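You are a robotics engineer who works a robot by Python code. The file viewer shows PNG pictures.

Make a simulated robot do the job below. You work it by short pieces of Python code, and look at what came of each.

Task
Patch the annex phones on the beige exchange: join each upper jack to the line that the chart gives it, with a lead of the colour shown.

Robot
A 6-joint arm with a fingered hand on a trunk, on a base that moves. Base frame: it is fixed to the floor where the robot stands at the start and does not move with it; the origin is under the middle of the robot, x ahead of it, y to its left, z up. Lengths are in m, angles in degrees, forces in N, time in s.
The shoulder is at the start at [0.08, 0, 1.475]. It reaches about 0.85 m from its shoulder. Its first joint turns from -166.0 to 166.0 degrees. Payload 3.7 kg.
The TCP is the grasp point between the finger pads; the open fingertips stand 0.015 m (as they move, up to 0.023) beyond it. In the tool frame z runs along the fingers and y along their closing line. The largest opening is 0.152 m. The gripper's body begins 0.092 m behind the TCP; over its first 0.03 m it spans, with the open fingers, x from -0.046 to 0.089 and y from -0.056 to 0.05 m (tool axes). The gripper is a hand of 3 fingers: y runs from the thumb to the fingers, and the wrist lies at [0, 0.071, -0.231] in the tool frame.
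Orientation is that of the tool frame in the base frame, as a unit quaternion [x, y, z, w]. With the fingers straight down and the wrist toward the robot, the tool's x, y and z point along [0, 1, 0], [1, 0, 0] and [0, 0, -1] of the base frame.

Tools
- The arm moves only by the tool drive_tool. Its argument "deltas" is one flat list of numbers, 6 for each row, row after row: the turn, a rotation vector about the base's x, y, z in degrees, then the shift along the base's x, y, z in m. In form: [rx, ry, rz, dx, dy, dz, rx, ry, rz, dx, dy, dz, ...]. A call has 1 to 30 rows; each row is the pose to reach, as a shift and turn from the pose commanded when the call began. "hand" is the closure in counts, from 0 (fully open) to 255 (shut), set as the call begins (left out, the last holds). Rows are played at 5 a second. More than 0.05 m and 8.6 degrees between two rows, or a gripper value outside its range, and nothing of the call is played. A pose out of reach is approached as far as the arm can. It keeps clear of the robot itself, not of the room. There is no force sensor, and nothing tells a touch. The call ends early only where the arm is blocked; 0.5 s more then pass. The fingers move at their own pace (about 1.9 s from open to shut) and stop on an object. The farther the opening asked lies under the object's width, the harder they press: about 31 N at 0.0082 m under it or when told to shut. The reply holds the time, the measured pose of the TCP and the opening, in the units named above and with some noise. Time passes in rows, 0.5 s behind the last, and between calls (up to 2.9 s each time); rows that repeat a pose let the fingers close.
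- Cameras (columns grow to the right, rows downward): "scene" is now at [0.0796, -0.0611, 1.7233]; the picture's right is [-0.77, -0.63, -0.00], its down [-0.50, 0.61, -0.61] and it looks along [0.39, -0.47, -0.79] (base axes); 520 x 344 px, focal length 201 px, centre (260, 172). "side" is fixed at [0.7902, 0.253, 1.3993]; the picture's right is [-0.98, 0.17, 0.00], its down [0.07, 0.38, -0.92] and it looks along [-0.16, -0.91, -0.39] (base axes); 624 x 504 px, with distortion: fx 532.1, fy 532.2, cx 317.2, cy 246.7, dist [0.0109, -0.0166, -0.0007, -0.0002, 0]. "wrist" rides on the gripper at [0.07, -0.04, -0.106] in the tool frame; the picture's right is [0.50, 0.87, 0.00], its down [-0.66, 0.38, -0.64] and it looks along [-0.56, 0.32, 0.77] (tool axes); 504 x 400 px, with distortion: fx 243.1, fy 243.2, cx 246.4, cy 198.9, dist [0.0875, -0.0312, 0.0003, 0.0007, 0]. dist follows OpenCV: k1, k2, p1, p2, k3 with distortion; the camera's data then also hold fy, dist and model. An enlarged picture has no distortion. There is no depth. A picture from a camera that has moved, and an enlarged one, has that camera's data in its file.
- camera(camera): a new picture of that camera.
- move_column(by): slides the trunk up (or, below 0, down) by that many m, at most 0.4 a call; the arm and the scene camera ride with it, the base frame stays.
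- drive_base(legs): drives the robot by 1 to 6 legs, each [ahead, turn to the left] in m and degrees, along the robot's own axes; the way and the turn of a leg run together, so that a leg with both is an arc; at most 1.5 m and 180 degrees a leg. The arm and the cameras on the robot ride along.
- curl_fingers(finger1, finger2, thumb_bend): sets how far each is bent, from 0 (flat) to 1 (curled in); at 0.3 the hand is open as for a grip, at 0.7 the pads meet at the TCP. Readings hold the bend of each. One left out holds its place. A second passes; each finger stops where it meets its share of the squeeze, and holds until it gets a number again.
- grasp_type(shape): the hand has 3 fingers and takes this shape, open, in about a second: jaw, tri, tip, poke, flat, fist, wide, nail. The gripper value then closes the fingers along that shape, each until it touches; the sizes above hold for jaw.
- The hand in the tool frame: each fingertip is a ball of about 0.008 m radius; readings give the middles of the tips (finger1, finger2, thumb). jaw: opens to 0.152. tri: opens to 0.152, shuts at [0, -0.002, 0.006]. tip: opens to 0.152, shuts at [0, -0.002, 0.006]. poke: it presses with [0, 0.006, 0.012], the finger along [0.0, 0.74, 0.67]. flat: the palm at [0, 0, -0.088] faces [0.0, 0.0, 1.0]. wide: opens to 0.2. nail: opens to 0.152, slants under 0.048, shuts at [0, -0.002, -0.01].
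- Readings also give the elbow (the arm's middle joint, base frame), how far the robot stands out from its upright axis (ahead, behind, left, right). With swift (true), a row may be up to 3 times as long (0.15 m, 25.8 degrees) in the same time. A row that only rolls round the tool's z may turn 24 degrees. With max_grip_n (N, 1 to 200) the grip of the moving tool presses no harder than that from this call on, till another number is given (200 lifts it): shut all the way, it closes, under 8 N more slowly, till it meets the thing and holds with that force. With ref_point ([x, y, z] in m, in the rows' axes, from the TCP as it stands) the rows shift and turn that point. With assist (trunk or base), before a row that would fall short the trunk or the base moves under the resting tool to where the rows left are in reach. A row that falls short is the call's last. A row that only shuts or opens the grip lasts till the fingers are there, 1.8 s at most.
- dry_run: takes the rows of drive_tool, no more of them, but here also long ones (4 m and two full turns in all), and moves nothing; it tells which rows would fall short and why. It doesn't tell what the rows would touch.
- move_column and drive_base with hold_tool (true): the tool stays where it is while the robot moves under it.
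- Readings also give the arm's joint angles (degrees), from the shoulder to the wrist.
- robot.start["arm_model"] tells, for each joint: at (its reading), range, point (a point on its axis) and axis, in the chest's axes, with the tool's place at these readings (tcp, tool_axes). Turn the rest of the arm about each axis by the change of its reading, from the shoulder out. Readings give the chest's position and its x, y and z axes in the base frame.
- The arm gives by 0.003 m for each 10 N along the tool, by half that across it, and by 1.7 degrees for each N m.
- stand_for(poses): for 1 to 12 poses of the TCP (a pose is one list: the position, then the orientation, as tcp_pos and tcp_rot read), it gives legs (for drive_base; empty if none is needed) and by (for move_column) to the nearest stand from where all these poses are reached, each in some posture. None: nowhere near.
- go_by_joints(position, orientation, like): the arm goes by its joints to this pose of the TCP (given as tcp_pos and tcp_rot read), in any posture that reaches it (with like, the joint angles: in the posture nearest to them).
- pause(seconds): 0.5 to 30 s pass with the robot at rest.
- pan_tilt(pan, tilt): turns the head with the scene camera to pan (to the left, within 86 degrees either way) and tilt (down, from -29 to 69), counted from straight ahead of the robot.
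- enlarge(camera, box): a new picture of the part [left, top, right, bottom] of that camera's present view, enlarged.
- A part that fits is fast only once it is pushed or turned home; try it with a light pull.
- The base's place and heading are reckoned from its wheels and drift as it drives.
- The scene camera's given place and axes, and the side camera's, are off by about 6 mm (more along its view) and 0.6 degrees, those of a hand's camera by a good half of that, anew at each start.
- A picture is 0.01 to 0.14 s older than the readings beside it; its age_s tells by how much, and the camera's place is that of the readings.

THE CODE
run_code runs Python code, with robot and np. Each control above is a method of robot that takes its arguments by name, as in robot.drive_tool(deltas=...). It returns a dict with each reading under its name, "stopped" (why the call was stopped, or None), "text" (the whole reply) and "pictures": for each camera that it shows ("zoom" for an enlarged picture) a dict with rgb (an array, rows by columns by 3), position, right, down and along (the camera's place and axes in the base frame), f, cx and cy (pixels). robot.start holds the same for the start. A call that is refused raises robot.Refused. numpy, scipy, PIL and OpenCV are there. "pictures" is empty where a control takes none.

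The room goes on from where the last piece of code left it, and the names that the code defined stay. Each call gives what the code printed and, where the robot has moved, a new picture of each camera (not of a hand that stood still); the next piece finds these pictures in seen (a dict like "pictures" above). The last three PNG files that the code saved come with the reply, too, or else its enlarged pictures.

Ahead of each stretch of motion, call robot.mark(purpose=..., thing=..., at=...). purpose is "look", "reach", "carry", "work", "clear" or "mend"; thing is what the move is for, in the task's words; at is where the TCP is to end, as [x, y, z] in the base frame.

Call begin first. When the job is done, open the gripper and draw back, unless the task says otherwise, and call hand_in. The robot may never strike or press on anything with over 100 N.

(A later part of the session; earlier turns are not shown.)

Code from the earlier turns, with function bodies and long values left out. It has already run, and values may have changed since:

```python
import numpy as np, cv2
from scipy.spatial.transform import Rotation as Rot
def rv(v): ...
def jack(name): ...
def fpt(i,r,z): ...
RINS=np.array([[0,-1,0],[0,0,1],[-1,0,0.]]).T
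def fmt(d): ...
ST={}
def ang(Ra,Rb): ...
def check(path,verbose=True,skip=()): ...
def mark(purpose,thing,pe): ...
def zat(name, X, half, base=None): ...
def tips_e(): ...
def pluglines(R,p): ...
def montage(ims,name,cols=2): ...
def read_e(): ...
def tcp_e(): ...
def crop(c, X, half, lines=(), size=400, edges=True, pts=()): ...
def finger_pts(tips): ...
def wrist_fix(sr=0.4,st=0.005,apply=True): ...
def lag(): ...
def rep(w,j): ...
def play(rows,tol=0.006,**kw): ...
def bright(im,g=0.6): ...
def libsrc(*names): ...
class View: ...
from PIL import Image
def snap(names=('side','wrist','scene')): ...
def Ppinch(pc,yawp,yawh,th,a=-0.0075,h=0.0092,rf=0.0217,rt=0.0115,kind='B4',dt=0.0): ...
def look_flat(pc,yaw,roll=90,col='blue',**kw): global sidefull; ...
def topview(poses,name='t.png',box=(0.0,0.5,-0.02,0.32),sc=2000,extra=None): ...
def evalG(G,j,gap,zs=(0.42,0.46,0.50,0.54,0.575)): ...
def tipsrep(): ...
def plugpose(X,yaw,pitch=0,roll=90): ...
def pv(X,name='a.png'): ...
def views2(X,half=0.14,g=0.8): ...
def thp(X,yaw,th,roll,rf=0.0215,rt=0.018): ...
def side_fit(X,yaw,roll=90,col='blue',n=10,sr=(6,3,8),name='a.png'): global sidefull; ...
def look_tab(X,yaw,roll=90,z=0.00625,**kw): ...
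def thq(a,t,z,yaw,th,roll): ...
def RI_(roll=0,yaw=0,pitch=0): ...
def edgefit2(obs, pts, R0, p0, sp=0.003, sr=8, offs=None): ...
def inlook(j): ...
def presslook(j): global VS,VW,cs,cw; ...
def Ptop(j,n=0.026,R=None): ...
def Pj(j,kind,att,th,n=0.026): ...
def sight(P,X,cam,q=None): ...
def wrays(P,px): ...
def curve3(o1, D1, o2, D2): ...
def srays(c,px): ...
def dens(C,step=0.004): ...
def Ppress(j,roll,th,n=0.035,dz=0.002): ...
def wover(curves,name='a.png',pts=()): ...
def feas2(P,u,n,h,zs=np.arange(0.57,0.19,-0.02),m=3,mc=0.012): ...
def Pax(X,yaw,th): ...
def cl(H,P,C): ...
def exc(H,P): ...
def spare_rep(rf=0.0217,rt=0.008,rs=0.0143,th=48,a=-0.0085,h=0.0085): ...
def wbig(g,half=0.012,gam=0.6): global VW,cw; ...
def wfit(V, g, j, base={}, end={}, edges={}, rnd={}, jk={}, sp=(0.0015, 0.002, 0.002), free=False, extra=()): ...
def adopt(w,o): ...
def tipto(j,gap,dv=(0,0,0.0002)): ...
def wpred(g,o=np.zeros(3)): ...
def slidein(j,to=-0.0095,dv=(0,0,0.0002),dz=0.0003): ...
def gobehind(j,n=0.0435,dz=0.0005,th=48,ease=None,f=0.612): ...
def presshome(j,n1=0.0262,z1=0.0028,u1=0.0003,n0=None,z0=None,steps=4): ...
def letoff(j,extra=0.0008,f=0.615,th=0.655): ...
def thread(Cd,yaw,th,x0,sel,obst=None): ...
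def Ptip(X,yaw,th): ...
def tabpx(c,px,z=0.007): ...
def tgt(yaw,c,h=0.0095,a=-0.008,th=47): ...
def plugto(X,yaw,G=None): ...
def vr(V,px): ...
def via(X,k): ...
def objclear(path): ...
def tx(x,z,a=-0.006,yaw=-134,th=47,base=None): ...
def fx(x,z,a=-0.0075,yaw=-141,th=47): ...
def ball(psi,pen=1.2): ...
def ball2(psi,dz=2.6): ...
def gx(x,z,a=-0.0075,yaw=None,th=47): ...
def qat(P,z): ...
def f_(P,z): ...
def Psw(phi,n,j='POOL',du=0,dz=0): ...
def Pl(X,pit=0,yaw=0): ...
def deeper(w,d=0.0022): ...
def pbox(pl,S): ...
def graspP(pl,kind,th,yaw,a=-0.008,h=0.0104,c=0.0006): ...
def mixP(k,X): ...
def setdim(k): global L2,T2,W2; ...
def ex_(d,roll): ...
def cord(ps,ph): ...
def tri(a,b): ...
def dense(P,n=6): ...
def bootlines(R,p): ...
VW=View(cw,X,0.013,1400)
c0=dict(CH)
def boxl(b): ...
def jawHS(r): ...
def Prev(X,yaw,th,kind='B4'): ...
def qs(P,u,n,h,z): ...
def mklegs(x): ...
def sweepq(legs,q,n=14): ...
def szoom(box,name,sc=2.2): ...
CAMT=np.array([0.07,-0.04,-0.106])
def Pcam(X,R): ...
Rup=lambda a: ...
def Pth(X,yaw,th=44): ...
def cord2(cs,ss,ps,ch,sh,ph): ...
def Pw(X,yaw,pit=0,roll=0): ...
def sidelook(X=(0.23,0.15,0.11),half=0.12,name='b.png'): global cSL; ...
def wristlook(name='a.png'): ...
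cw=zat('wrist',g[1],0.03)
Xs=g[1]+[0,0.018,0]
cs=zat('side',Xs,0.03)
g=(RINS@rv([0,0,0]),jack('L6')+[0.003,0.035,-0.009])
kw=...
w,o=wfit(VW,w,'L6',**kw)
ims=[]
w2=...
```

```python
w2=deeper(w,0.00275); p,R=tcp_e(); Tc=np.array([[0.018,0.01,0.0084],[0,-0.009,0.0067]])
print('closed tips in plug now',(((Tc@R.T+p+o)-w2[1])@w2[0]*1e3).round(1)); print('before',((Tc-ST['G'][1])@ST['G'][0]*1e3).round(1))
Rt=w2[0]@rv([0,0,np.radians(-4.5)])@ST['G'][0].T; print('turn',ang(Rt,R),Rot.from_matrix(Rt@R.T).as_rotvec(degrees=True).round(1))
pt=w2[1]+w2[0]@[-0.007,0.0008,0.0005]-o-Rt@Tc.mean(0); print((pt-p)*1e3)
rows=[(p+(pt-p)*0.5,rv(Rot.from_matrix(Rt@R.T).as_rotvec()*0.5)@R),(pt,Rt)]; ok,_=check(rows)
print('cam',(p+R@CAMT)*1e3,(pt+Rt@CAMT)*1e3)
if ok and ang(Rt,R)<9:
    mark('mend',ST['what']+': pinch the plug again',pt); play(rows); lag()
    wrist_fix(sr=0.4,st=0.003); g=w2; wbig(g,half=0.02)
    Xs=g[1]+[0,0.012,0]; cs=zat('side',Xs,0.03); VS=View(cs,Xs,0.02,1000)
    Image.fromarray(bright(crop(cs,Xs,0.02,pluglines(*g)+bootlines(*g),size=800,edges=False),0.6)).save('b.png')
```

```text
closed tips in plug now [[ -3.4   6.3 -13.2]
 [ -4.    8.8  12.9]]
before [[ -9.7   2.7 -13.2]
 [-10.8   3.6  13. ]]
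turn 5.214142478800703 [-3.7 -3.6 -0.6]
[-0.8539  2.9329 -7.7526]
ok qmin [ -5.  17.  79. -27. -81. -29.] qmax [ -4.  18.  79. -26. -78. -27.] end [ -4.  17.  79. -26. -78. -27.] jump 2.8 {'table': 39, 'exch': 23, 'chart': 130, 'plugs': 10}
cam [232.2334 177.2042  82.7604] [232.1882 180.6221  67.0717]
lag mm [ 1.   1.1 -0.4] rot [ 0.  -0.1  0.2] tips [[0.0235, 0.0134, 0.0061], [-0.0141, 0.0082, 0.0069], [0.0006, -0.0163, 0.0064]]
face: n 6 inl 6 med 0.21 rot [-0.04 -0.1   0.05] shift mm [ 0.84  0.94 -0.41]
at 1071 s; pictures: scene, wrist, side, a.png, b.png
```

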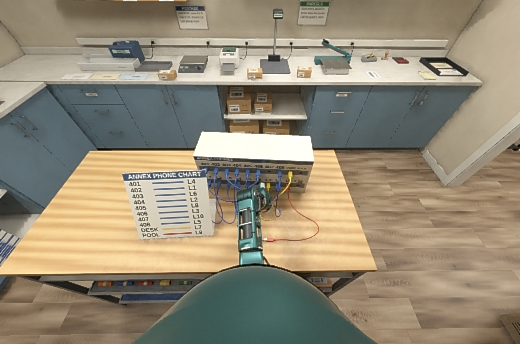

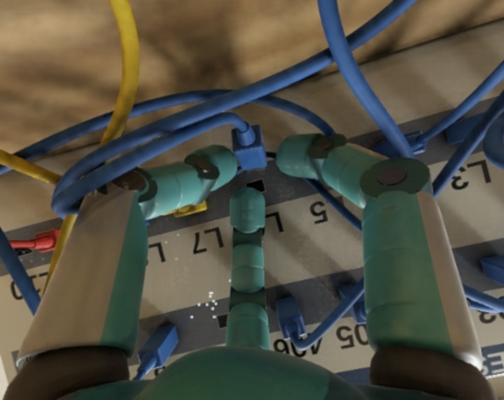

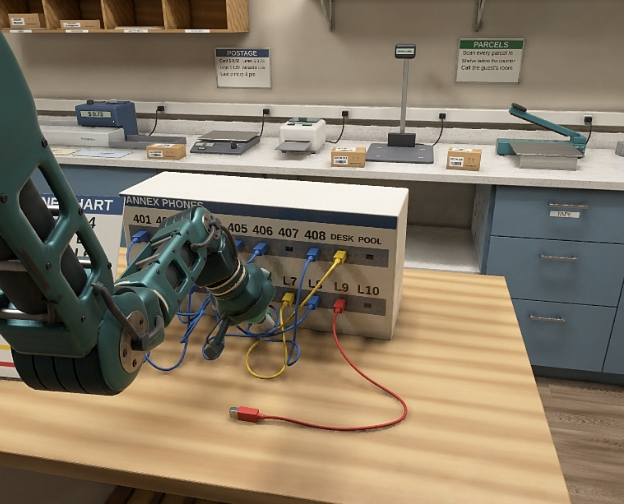

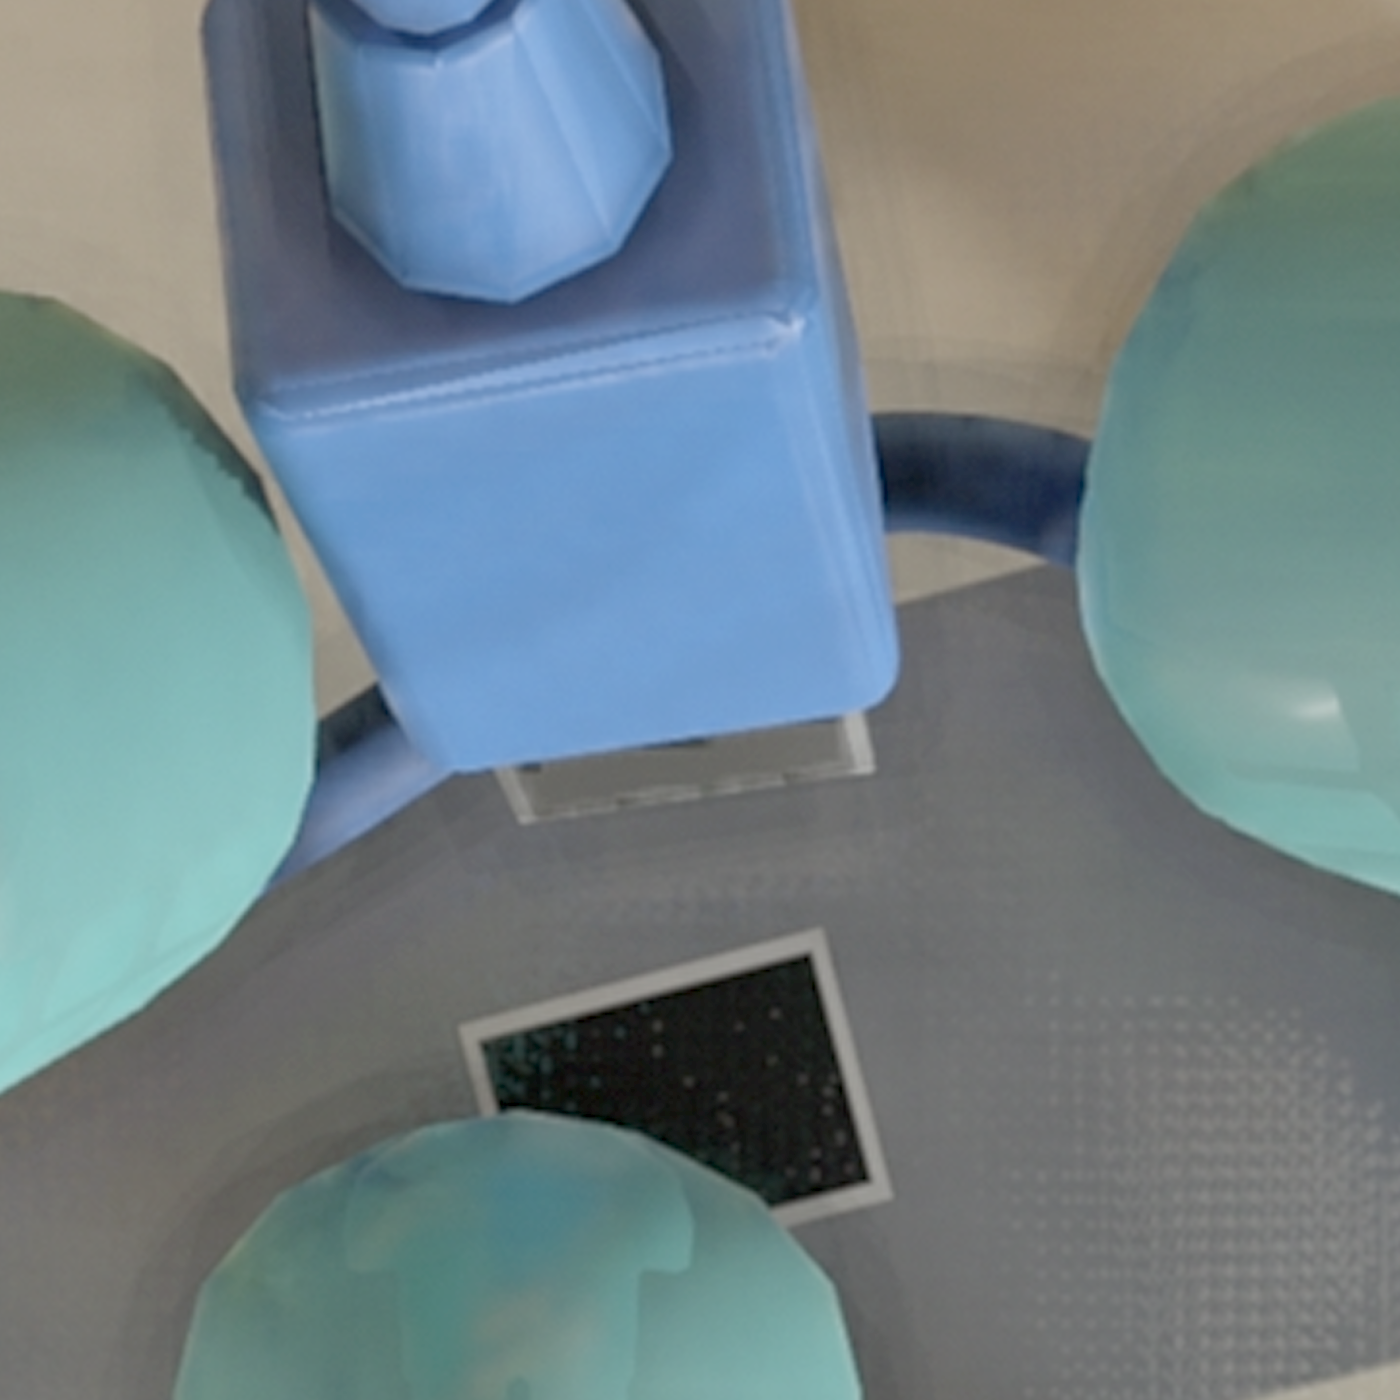

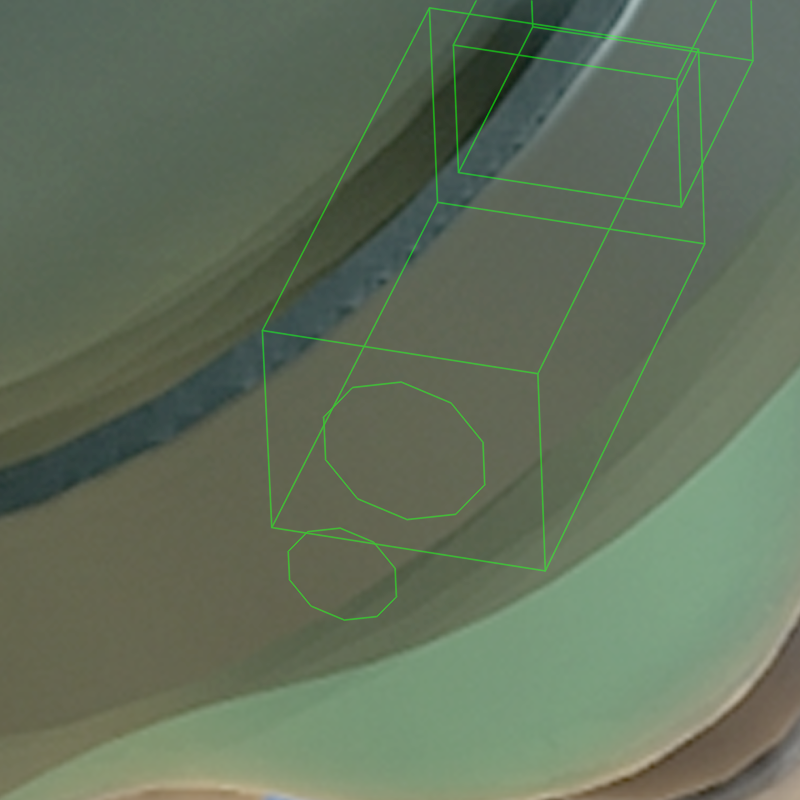

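```python
p,R=tcp_e(); F=finger_pts(ST['r']['fingertips']); print([((np.array(f)@R.T+p-jack('L6'))*1e3).round(0).tolist() for f in F] if isinstance(F,list) else ((np.array(F)@R.T+p-jack('L6'))*1e3).round(0))
c0=p+R@Tc.mean(0); print('pinch',(c0-jack('L6'))*1e3)
for ro in (10,16,22):
    for pi in (3,6,9):
        Rt=rv([0,np.radians(ro),0])@rv([np.radians(pi),0,0])@R; pt=c0+[0,0,0.006]-Rt@Tc.mean(0)
        print(ro,pi,end=' '); check([(pt,Rt)]); 
wristlook('a.png'); sidelook((0.20,0.06,0.06),0.07,'b.png')
```

```text
Traceback (most recent call last):
  File "code747", line 1, in <module>
    p,R=tcp_e(); F=finger_pts(ST['r']['fingertips']); print([((np.array(f)@R.T+p-jack('L6'))*1e3).round(0).tolist() for f in F] if isinstance(F,list) else ((np.array(F)@R.T+p-jack('L6'))*1e3).round(0))
                                                               ~~~~~~~~~~~^~~~
ValueError: matmul: Input operand 1 has a mismatch in its core dimension 0, with gufunc signature (n?,k),(k,m?)->(n?,m?) (size 3 is different from 2)
at 1071 s; pictures: none, as the robot has not moved
```

```python
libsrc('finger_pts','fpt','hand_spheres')
c0=p+R@Tc.mean(0); print('pinch',(c0-jack('L6'))*1e3)
for ro in (10,16,22):
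    for pi in (3,6,9):
        Rt=rv([0,np.radians(ro),0])@rv([np.radians(pi),0,0])@R; pt=c0+[0,0,0.006]-Rt@Tc.mean(0)
        print(ro,pi,end=' '); check([(pt,Rt)]); 
wristlook('a.png'); sidelook((0.20,0.06,0.06),0.07,'b.png')
```

```text
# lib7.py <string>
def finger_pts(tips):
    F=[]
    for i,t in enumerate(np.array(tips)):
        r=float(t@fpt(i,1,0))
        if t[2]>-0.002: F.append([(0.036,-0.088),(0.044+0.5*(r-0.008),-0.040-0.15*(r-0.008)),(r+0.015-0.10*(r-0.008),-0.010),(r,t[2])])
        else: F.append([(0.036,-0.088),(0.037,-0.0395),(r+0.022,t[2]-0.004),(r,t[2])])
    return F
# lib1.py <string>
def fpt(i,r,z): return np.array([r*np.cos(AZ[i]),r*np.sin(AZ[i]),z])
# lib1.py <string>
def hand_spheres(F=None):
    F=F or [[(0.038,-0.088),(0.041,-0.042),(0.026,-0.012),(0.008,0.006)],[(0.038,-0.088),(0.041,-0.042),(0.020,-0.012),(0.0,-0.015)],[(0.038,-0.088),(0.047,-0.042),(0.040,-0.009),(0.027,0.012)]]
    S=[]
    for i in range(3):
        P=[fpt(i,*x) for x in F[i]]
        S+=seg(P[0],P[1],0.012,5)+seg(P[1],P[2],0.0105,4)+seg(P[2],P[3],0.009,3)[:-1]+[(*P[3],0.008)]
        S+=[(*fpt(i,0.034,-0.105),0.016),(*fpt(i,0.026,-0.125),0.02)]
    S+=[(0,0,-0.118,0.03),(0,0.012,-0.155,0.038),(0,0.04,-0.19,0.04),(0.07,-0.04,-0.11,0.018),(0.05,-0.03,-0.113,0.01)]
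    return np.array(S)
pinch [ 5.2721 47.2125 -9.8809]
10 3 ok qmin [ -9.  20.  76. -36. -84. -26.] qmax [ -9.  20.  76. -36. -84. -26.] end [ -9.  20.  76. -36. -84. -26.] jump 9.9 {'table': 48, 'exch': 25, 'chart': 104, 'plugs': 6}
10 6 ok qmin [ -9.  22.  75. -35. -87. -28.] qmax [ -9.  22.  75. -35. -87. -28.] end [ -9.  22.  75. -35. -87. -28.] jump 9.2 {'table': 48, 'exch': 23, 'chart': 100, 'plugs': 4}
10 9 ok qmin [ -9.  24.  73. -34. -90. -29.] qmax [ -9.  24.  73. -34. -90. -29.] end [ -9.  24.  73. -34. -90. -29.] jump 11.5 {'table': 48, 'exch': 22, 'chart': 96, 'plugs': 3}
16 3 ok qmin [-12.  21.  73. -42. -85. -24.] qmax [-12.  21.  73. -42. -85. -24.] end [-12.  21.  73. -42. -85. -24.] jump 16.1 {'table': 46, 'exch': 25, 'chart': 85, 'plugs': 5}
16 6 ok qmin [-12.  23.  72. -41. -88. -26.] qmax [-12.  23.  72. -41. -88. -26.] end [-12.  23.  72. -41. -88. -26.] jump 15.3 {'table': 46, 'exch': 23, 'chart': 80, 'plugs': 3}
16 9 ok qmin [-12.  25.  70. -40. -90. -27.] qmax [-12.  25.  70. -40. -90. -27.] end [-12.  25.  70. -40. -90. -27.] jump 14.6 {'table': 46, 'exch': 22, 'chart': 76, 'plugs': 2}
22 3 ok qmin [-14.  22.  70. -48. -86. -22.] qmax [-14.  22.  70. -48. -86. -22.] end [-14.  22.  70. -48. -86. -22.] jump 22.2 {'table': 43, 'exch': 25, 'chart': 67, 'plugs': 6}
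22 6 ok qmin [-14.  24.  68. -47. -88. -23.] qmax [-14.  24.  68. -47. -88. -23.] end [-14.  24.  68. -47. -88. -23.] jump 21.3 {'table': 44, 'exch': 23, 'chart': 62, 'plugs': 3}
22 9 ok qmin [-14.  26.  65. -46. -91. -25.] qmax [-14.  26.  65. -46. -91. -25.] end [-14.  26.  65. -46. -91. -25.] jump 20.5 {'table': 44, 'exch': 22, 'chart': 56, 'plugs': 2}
at 1071 s; pictures: a.png, b.png
```

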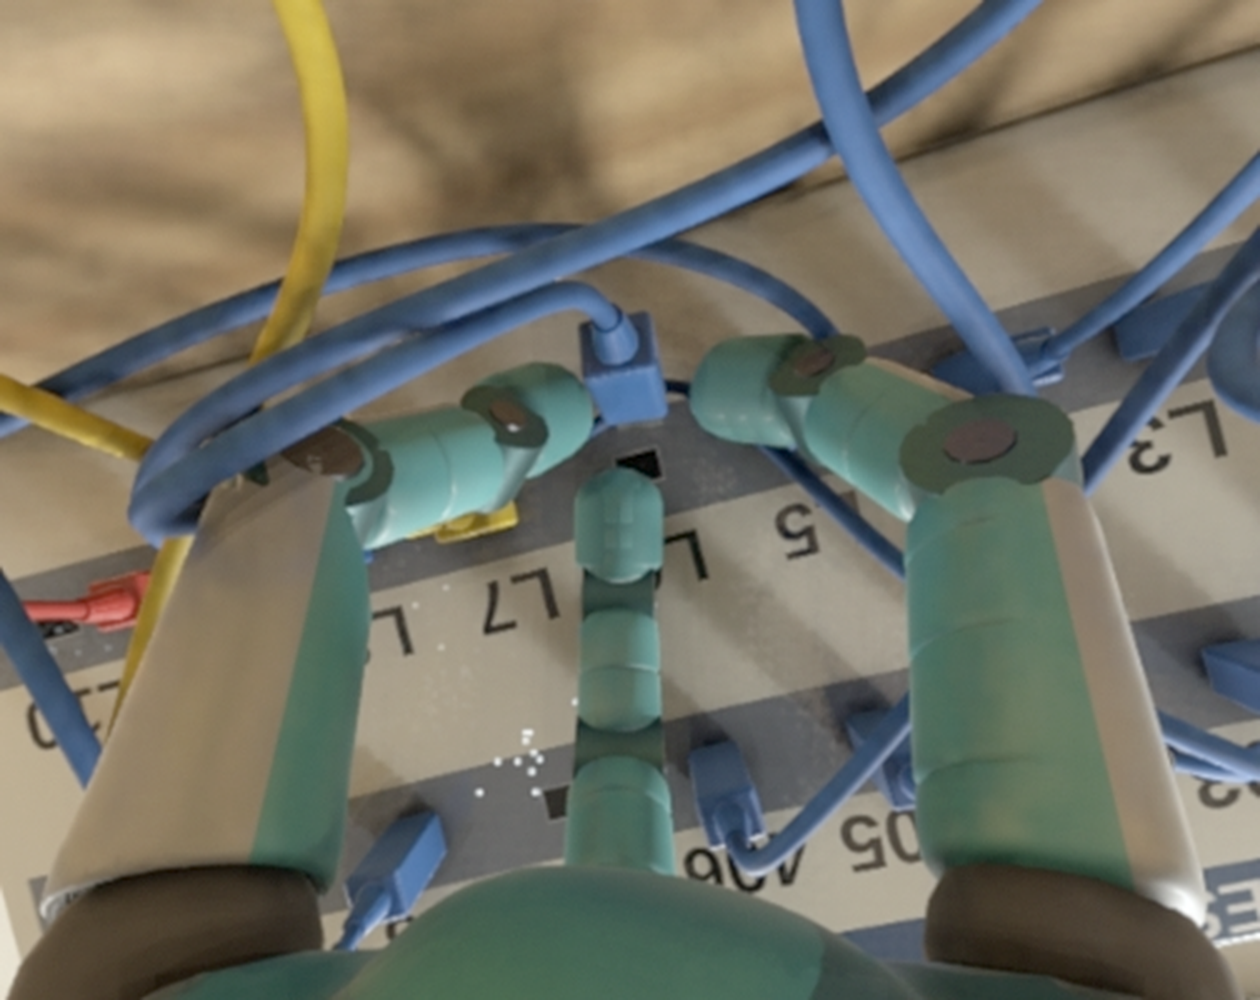

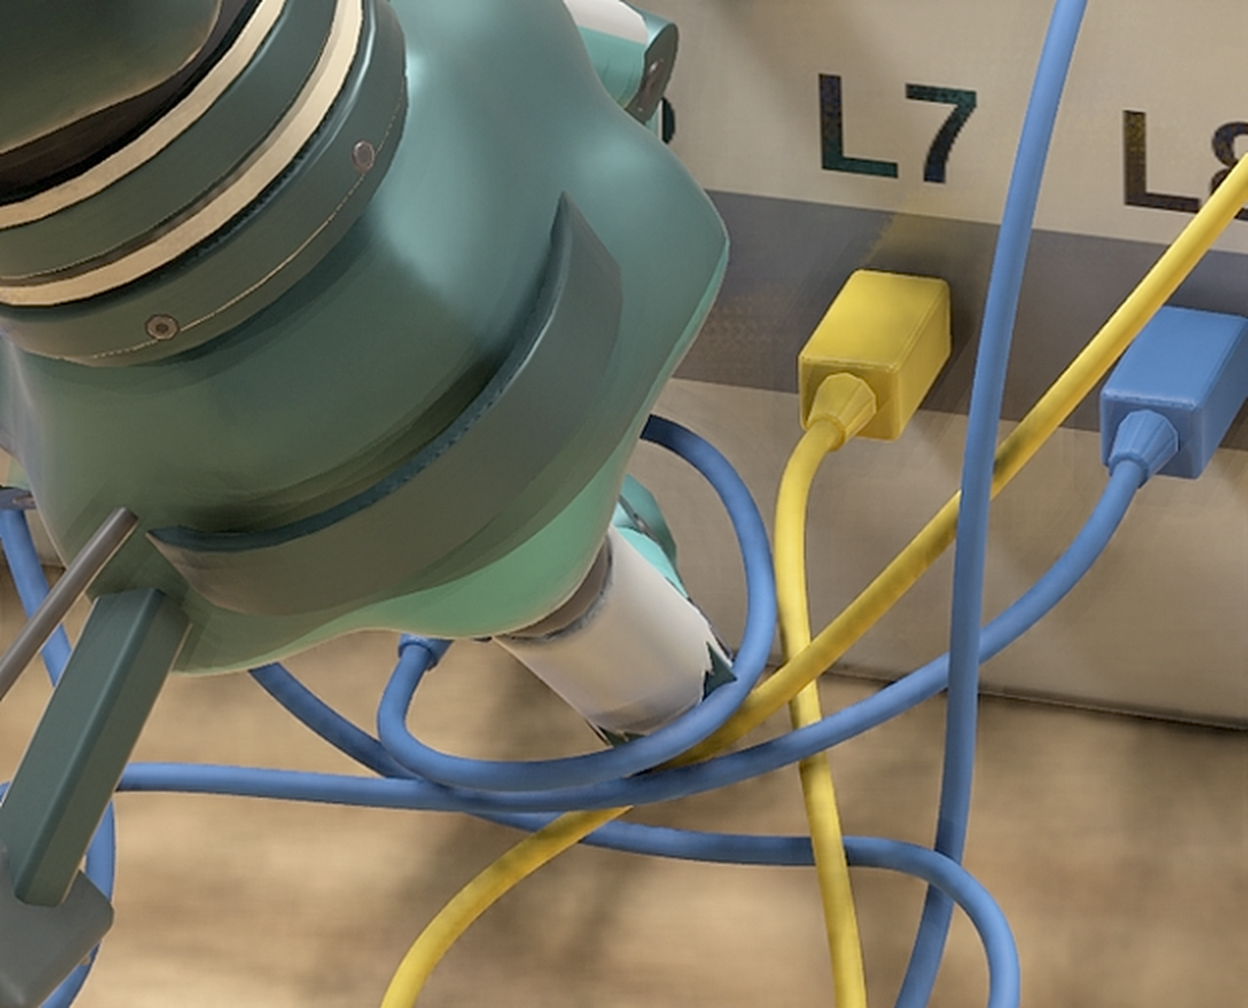

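```python
kw=dict(base={0:(513,302),1:(405,288),2:(335,215),-1:(620,250),-2:(672,150),-3:(660,48)},end={0:(435,68),1:(352,50),-1:(517,25)},edges={'++0':[(490,770),(850,712)],'-0+':[(205,60),(235,370)],'0++':[(265,465),(410,735)]},jk={(-1,-1,1):(458,1025),(-1,-1,0):(480,1042),(1,-1,1):(822,928),(1,-1,0):(810,953),(1,1,1):(893,1197),(1,1,0):(870,1180)},sp=(0.01,0.01,0.01))
w,o=wfit(VW,g,'L6',**kw); w2=deeper(w,0.00275); rep(w2,'L6')
p,R=tcp_e(); KN=fpt(2,0.048,-0.041); k0=p+R@KN+[0,0.008,-0.005]; print('knuckle',(k0-jack('L6'))*1e3,'plug',(w2[1]-jack('L6'))*1e3)
print('closed tips in plug now',(((Tc@R.T+p+o)-w2[1])@w2[0]*1e3).round(1).tolist())
for ro in (4,8,12):
    for pi in (3,6,9,12):
        D=rv([0,np.radians(ro),0])@rv([np.radians(pi),0,0]); Rt=D@R; pt=k0+D@(p-k0)
        print(ro,pi,(((Tc@Rt.T+pt+o)-w2[1])@w2[0]*1e3).round(1).tolist(),'f2',((Rt@[-0.0141,0.0082,0.0069]+pt+o-w2[1])@w2[0]*1e3).round(1).tolist(),'rel',Rot.from_matrix(ST['G'][0].T@Rt.T@w2[0]).as_rotvec(degrees=True).round(1),fmt(check([(pt,Rt)],verbose=False)[1]))
```

```text
res [0.8, -0.2, 0.4, -0.2, -0.9, 0.0, -0.9, 0.4, 0.3, 2.1, 0.0, 1.8, 1.3, -2.6, 2.4, 0.5, -1.1, -0.5, -0.4, 0.2, -2.2, -1.7, 0.6, 1.8, -0.2, 0.2, -0.0, -1.2, 0.1, -0.3, -0.4, -1.1, 0.3, 0.4, 0.3, 1.7]
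cam off [ 0.13  0.18 -0.18] boot [4.36 2.96 9.55] sd [0.3 0.1 0.2 0.6 0.2 0.1]
   tip-jack [  5.13  25.65 -11.99] angles [ 7.   2.3 14.5]
   pinch in plug [[3.2, 6.7, -21.0], [1.1, 5.5, 16.5]]
   tip-jack [  5.09  22.94 -12.49] angles [ 7.   2.3 14.5]
knuckle [-40.1589 107.127   -9.2909] plug [  4.4697  48.4377 -19.1239]
closed tips in plug now [[3.6, 7.2, -15.0], [3.1, 9.5, 11.1]]
4 3 [[1.7, 0.3, -13.8], [1.6, 4.4, 12.1]] f2 [19.9, 16.2, 7.5] rel [ 6.7 -1.1 14. ] {'table': 35, 'exch': 25, 'chart': 119, 'plugs': 14}
4 6 [[0.6, -2.6, -13.2], [0.5, 1.5, 12.7]] f2 [19.4, 12.3, 8.3] rel [ 6.6 -0.7 16.9] {'table': 32, 'exch': 24, 'chart': 116, 'plugs': 15}
4 9 [[-0.6, -5.4, -12.7], [-0.7, -1.4, 13.2]] f2 [18.7, 8.5, 9.0] rel [ 6.4 -0.3 19.9] {'table': 29, 'exch': 22, 'chart': 113, 'plugs': 17}
4 12 [[-1.9, -8.2, -12.1], [-2.1, -4.1, 13.8]] f2 [17.9, 4.7, 9.8] rel [ 6.3  0.1 22.9] {'table': 26, 'exch': 21, 'chart': 111, 'plugs': 18}
8 3 [[0.6, -3.5, -12.7], [1.0, 2.3, 12.9]] f2 [19.2, 13.7, 7.2] rel [10.6 -1.6 14.2] {'table': 33, 'exch': 25, 'chart': 106, 'plugs': 17}
8 6 [[-0.4, -6.3, -11.9], [-0.1, -0.5, 13.7]] f2 [18.8, 9.9, 8.2] rel [10.5 -1.1 17.1] {'table': 30, 'exch': 24, 'chart': 103, 'plugs': 18}
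8 9 [[-1.6, -9.1, -11.1], [-1.3, -3.3, 14.4]] f2 [18.1, 6.2, 9.2] rel [10.4 -0.6 20.1] {'table': 27, 'exch': 22, 'chart': 100, 'plugs': 20}
8 12 [[-2.9, -11.8, -10.4], [-2.7, -6.0, 15.2]] f2 [17.3, 2.4, 10.2] rel [10.3 -0.1 23. ] {'table': 24, 'exch': 21, 'chart': 96, 'plugs': 19}
12 3 [[-0.4, -7.2, -11.3], [0.4, 0.3, 13.8]] f2 [18.6, 11.2, 7.1] rel [14.6 -2.2 14.3] {'table': 28, 'exch': 25, 'chart': 93, 'plugs': 20}
12 6 [[-1.4, -10.0, -10.3], [-0.6, -2.5, 14.8]] f2 [18.2, 7.5, 8.3] rel [14.5 -1.6 17.3] {'table': 26, 'exch': 24, 'chart': 89, 'plugs': 21}
12 9 [[-2.6, -12.7, -9.3], [-1.9, -5.2, 15.8]] f2 [17.5, 3.8, 9.6] rel [14.4 -1.  20.2] {'table': 23, 'exch': 22, 'chart': 86, 'plugs': 22}
12 12 [[-3.9, -15.4, -8.4], [-3.3, -7.8, 16.7]] f2 [16.6, 0.2, 10.9] rel [14.4 -0.3 23.2] {'table': 20, 'exch': 21, 'chart': 82, 'plugs': 21}
at 1071 s; pictures: none, as the robot has not moved
```

```python
p,R=tcp_e(); rows=[]
for s in (0.25,0.5,0.75,1):
    D=rv([0,np.radians(7*s),0])@rv([np.radians(7*s),0,0]); rows.append((k0+np.array([0.004,-0.011,0.016])*s+D@(p-k0),D@R))
print('pinch end',(rows[-1][0]+rows[-1][1]@Tc.mean(0)-jack('L6'))*1e3); ok,b_=check(rows)
if ok and b_['plugs']>0.0005:
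    mark('mend',ST['what']+': pinch the plug again',rows[-1][0]); play(rows); lag()
    wrist_fix(sr=0.4,st=0.003); g=(w2[0],w2[1]+[0.002,-0.012,0.010]); wbig(g,half=0.024)
    sidelook((0.20,0.06,0.06),0.07,'b.png')
```

```text
pinch end [ 7.9723 36.731  -6.6561]
ok qmin [ -8.  18.  71. -32. -86. -28.] qmax [ -5.  24.  78. -27. -80. -28.] end [ -8.  24.  71. -32. -86. -28.] jump 2.4 {'table': 41, 'exch': 12, 'chart': 102, 'plugs': 1}
lag mm [-1.3  1.7  1.2] rot [0.2 0.6 0.5] tips [[0.0238, 0.0146, 0.0055], [-0.0137, 0.0079, 0.0066], [0.0006, -0.0163, 0.0064]]
face: n 5 inl 5 med 0.11 rot [-0.03  0.46  0.6 ] shift mm [-1.93  1.8   0.61]
at 1072 s; pictures: scene, wrist, side, a.png, b.png
```

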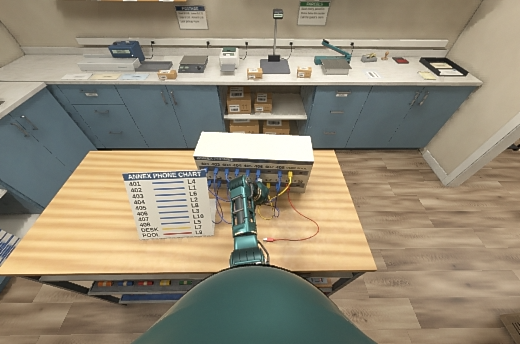

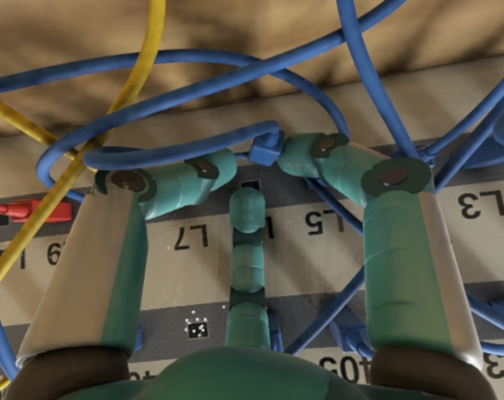

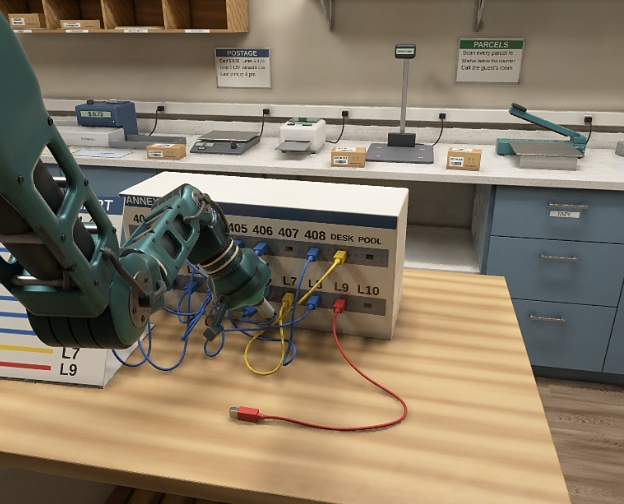

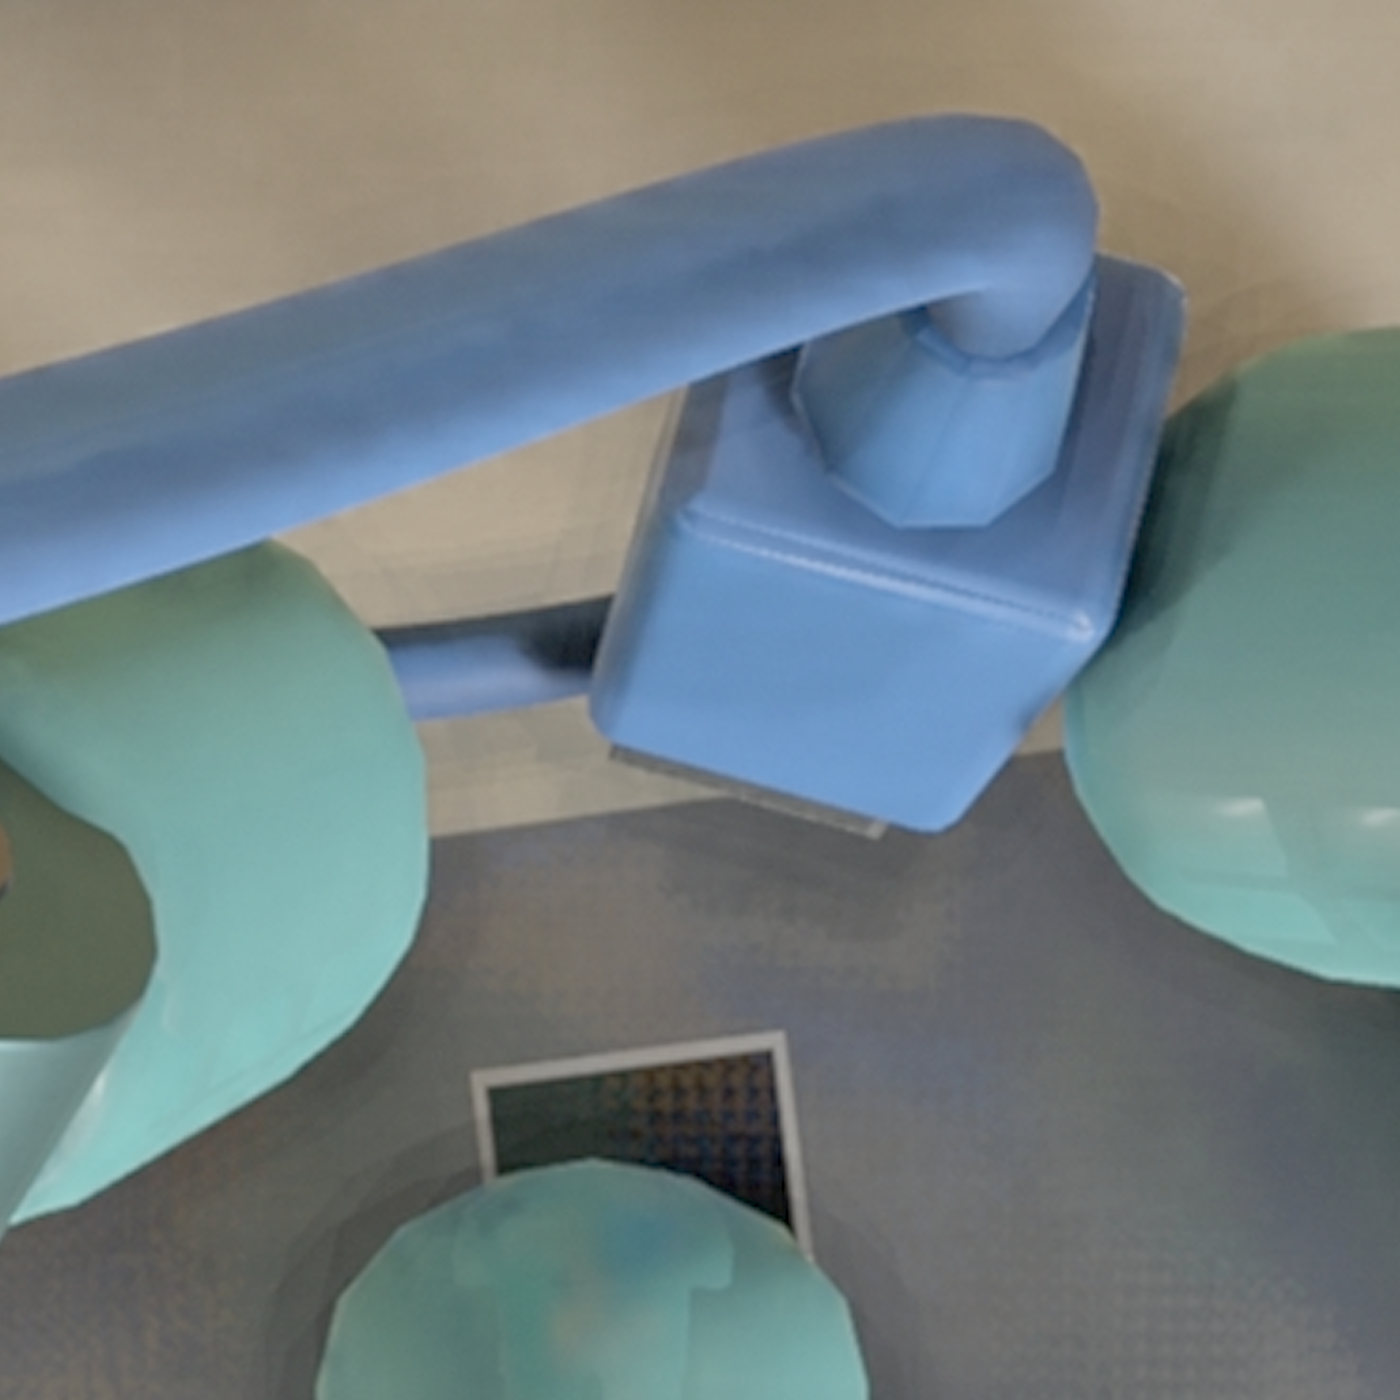

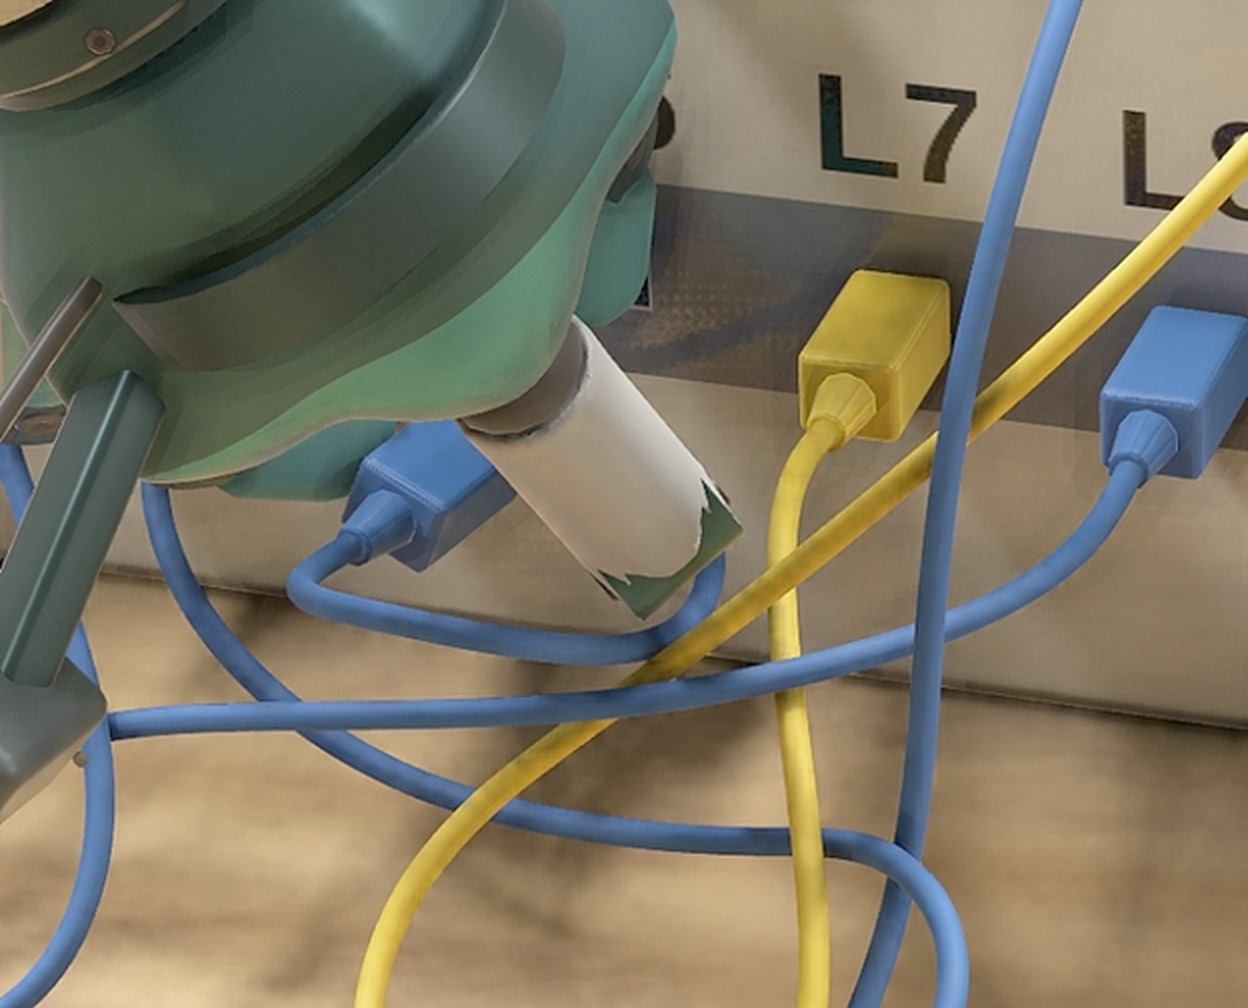

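```python
kw=dict(base={0:(897,527),1:(828,478),2:(795,398),-1:(985,527),-2:(1055,470)},end={0:(968,372),-1:(1025,368),1:(922,338)},edges={'++0':[(620,748),(915,828)],'-0-':[(1180,335),(1125,580)],'0+-':[(1085,670),(970,805)],'+0+':[(640,520),(600,660)]},jk={(-1,-1,1):(470,1072),(-1,-1,0):(488,1088),(1,-1,1):(785,1031),(1,-1,0):(773,1050)},sp=(0.01,0.01,0.01))
g1=(RINS@rv([np.radians(-20),0,0]),g[1])
w,o=wfit(VW,g1,'L6',**kw); w,o=wfit(VW,w,'L6',**kw); w2=deeper(w,0.00275); rep(w2,'L6')
p,R=tcp_e(); print('plug',(w2[1]-jack('L6'))*1e3)
print('closed tips in plug now',(((Tc@R.T+p+o)-w2[1])@w2[0]*1e3).round(1).tolist(),'rel',Rot.from_matrix(ST['G'][0].T@R.T@w2[0]).as_rotvec(degrees=True).round(1)); print('open',((tips_e()+o-w2[1])@w2[0]*1e3).round(1).tolist())
Xs=w2[1]+[0,0.008,0]; cs=zat('side',Xs,0.03)
montage([bright(crop(cs,Xs,0.022,pluglines(*w2)+bootlines(*w2),size=800,edges=False),0.6),bright(crop(cw,w2[1],0.022,pluglines(w2[0],w2[1]-o)+bootlines(w2[0],w2[1]-o),size=800,edges=False),0.6)],'b.png'); wristlook('a.png')
```

```text
res [1.0, 0.3, -1.5, 0.8, -1.6, 0.3, 0.7, -1.2, -0.9, 0.2, 1.0, 0.0, 3.4, 0.7, -2.2, -0.2, 0.3, -0.1, 1.5, -0.9, -2.0, 0.1, -0.7, 1.6, 0.2, 0.6, -0.1, -0.5, 0.4, 0.1, -0.4, -0.5]
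cam off [ 0.12  0.06 -0.27] boot [4.34 2.85 9.81] sd [0.3 0.1 0.1 0.6 0.1 0.1]
   tip-jack [  8.05  14.86 -15.53] angles [ 20.8 -10.4   0.6]
   pinch in plug [[-4.1, 2.8, -16.4], [2.9, 14.6, 19.8]]
res [0.9, 0.3, -1.5, 0.7, -1.5, 0.2, 0.6, -1.2, -0.9, 0.3, 1.0, 0.0, 3.4, 0.7, -2.2, -0.2, 0.2, -0.0, 1.7, -0.9, -2.0, 0.1, -0.6, 1.5, 0.2, 0.6, -0.1, -0.5, 0.4, 0.1, -0.4, -0.5]
cam off [ 0.12  0.06 -0.27] boot [4.34 2.85 9.81] sd [0.3 0.1 0.2 0.6 0.2 0.1]
   tip-jack [  8.05  14.85 -15.53] angles [ 20.9 -10.4   0.6]
   pinch in plug [[-4.1, 2.8, -16.4], [2.9, 14.6, 19.8]]
   tip-jack [  8.09  12.23 -16.35] angles [ 20.9 -10.4   0.6]
plug [ 12.797   38.1439 -15.7359]
closed tips in plug now [[-2.2, 5.1, -9.8], [2.9, 16.6, 13.2]] rel [ 24.6 -13.4   4.2]
open [[-6.7, 3.7, -16.1], [16.6, 28.4, 1.1], [0.3, 15.5, 20.0]]
at 1072 s; pictures: b.png, a.png
```

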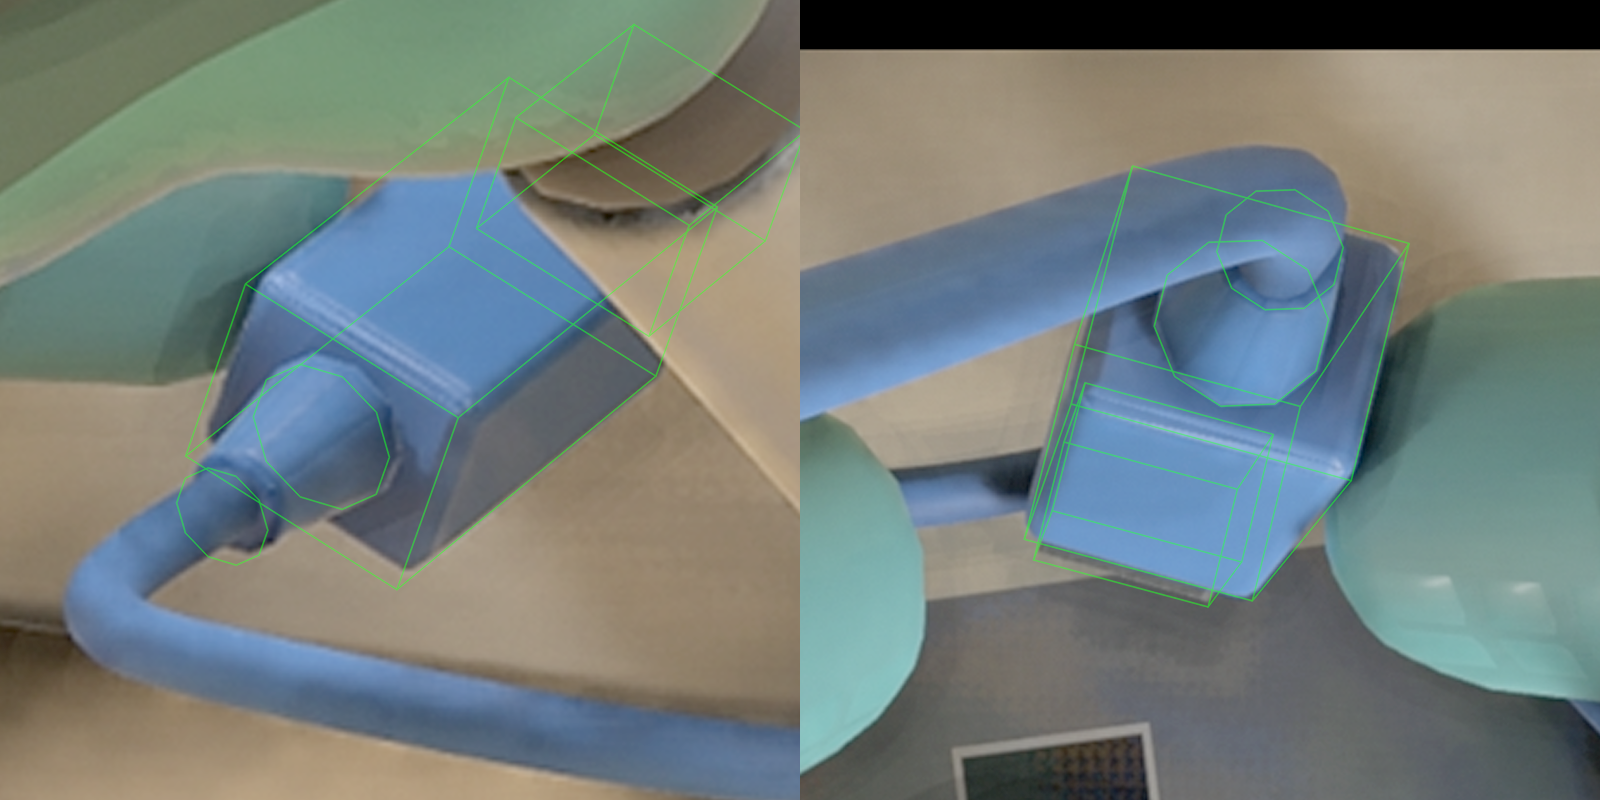

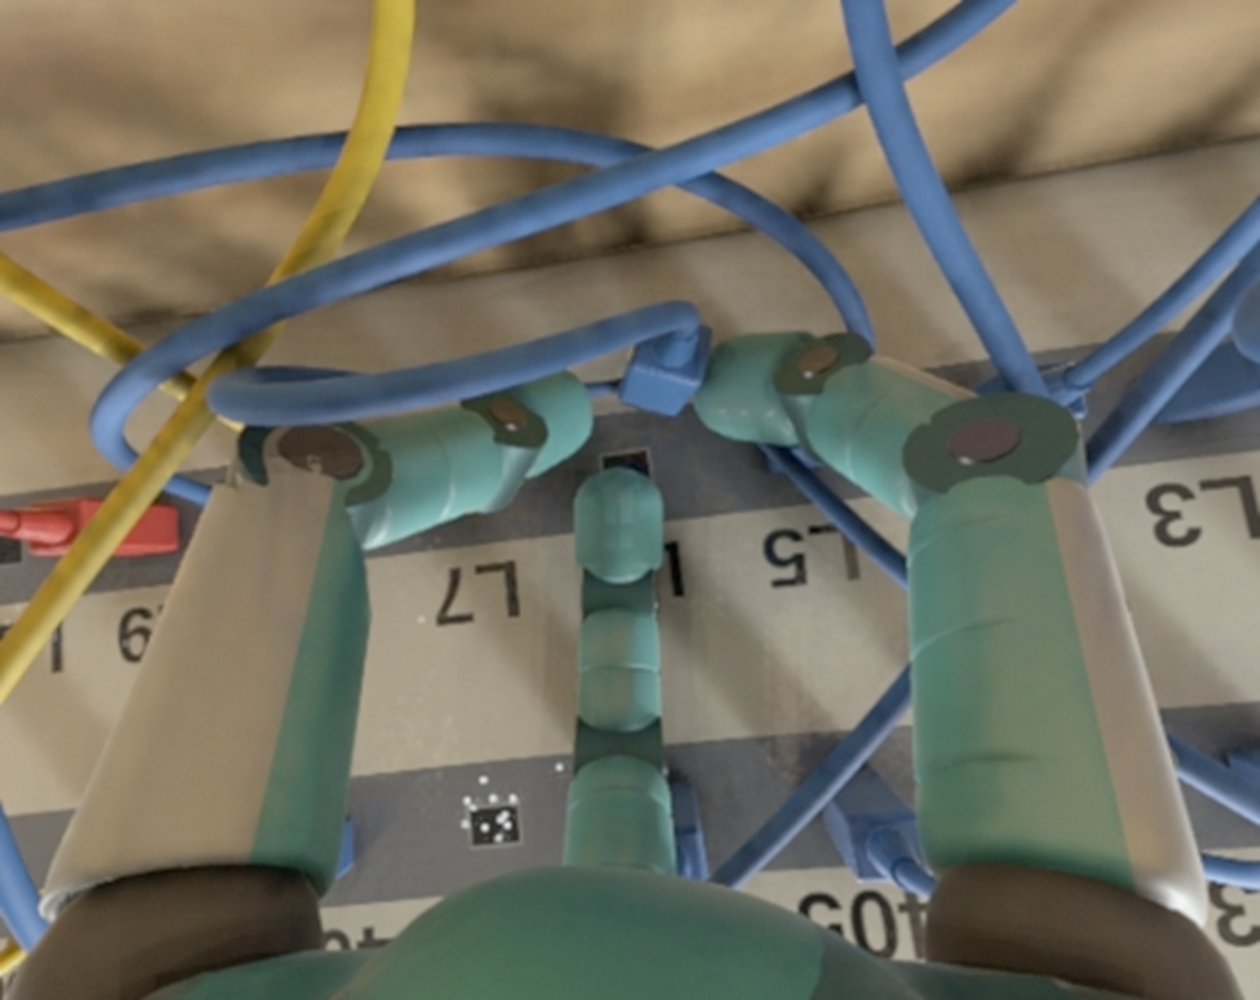

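```python
w2=deeper(w,0.004); p,R=tcp_e(); c0=p+R@Tc.mean(0); rows=[]
for s,sb in ((0.15,0.5),(0.45,0.85),(0.75,1),(1,1)):
    D=rv([0,np.radians(-5*s),0])@rv([np.radians(3*s),0,0]); rows.append((c0+np.array([0.001*s,0.006*sb,-0.011*s])+D@(p-c0),D@R))
pt,Rt=rows[-1]; print('closed tips in plug',(((Tc@Rt.T+pt+o)-w2[1])@w2[0]*1e3).round(1).tolist(),'knuckle move',((pt+Rt@KN)-(p+R@KN))*1e3,'cam',(pt+Rt@CAMT)*1e3); ok,b_=check(rows)
if ok:
    mark('mend',ST['what']+': pinch the plug again',rows[-1][0]); play(rows); lag()
    wrist_fix(sr=0.4,st=0.003); g=(w2[0],w2[1]+[0,0.002,-0.004]); wbig(g,half=0.024)
    sidelook((0.21,0.06,0.045),0.07,'b.png')
```

```text
closed tips in plug [[-9.3, -3.8, -6.1], [-4.0, 5.6, 17.8]] knuckle move [ -0.5982   5.0074 -12.302 ] cam [235.2417 174.4533  82.37  ]
ok qmin [ -7.  23.  71. -31. -86. -32.] qmax [ -5.  24.  73. -26. -86. -30.] end [ -5.  24.  71. -26. -86. -32.] jump 1.8 {'table': 34, 'exch': 17, 'chart': 106, 'plugs': 4}
lag mm [ 0.3 -2.9  0.7] rot [ 0.2  0.  -0.6] tips [[0.0236, 0.0132, 0.0055], [-0.0137, 0.0079, 0.0066], [0.0006, -0.0163, 0.0064]]
face: n 5 inl 5 med 0.19 rot [-0.02 -0.31 -0.57] shift mm [ 1.12 -1.88  0.46]
at 1074 s; pictures: scene, wrist, side, a.png, b.png
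```

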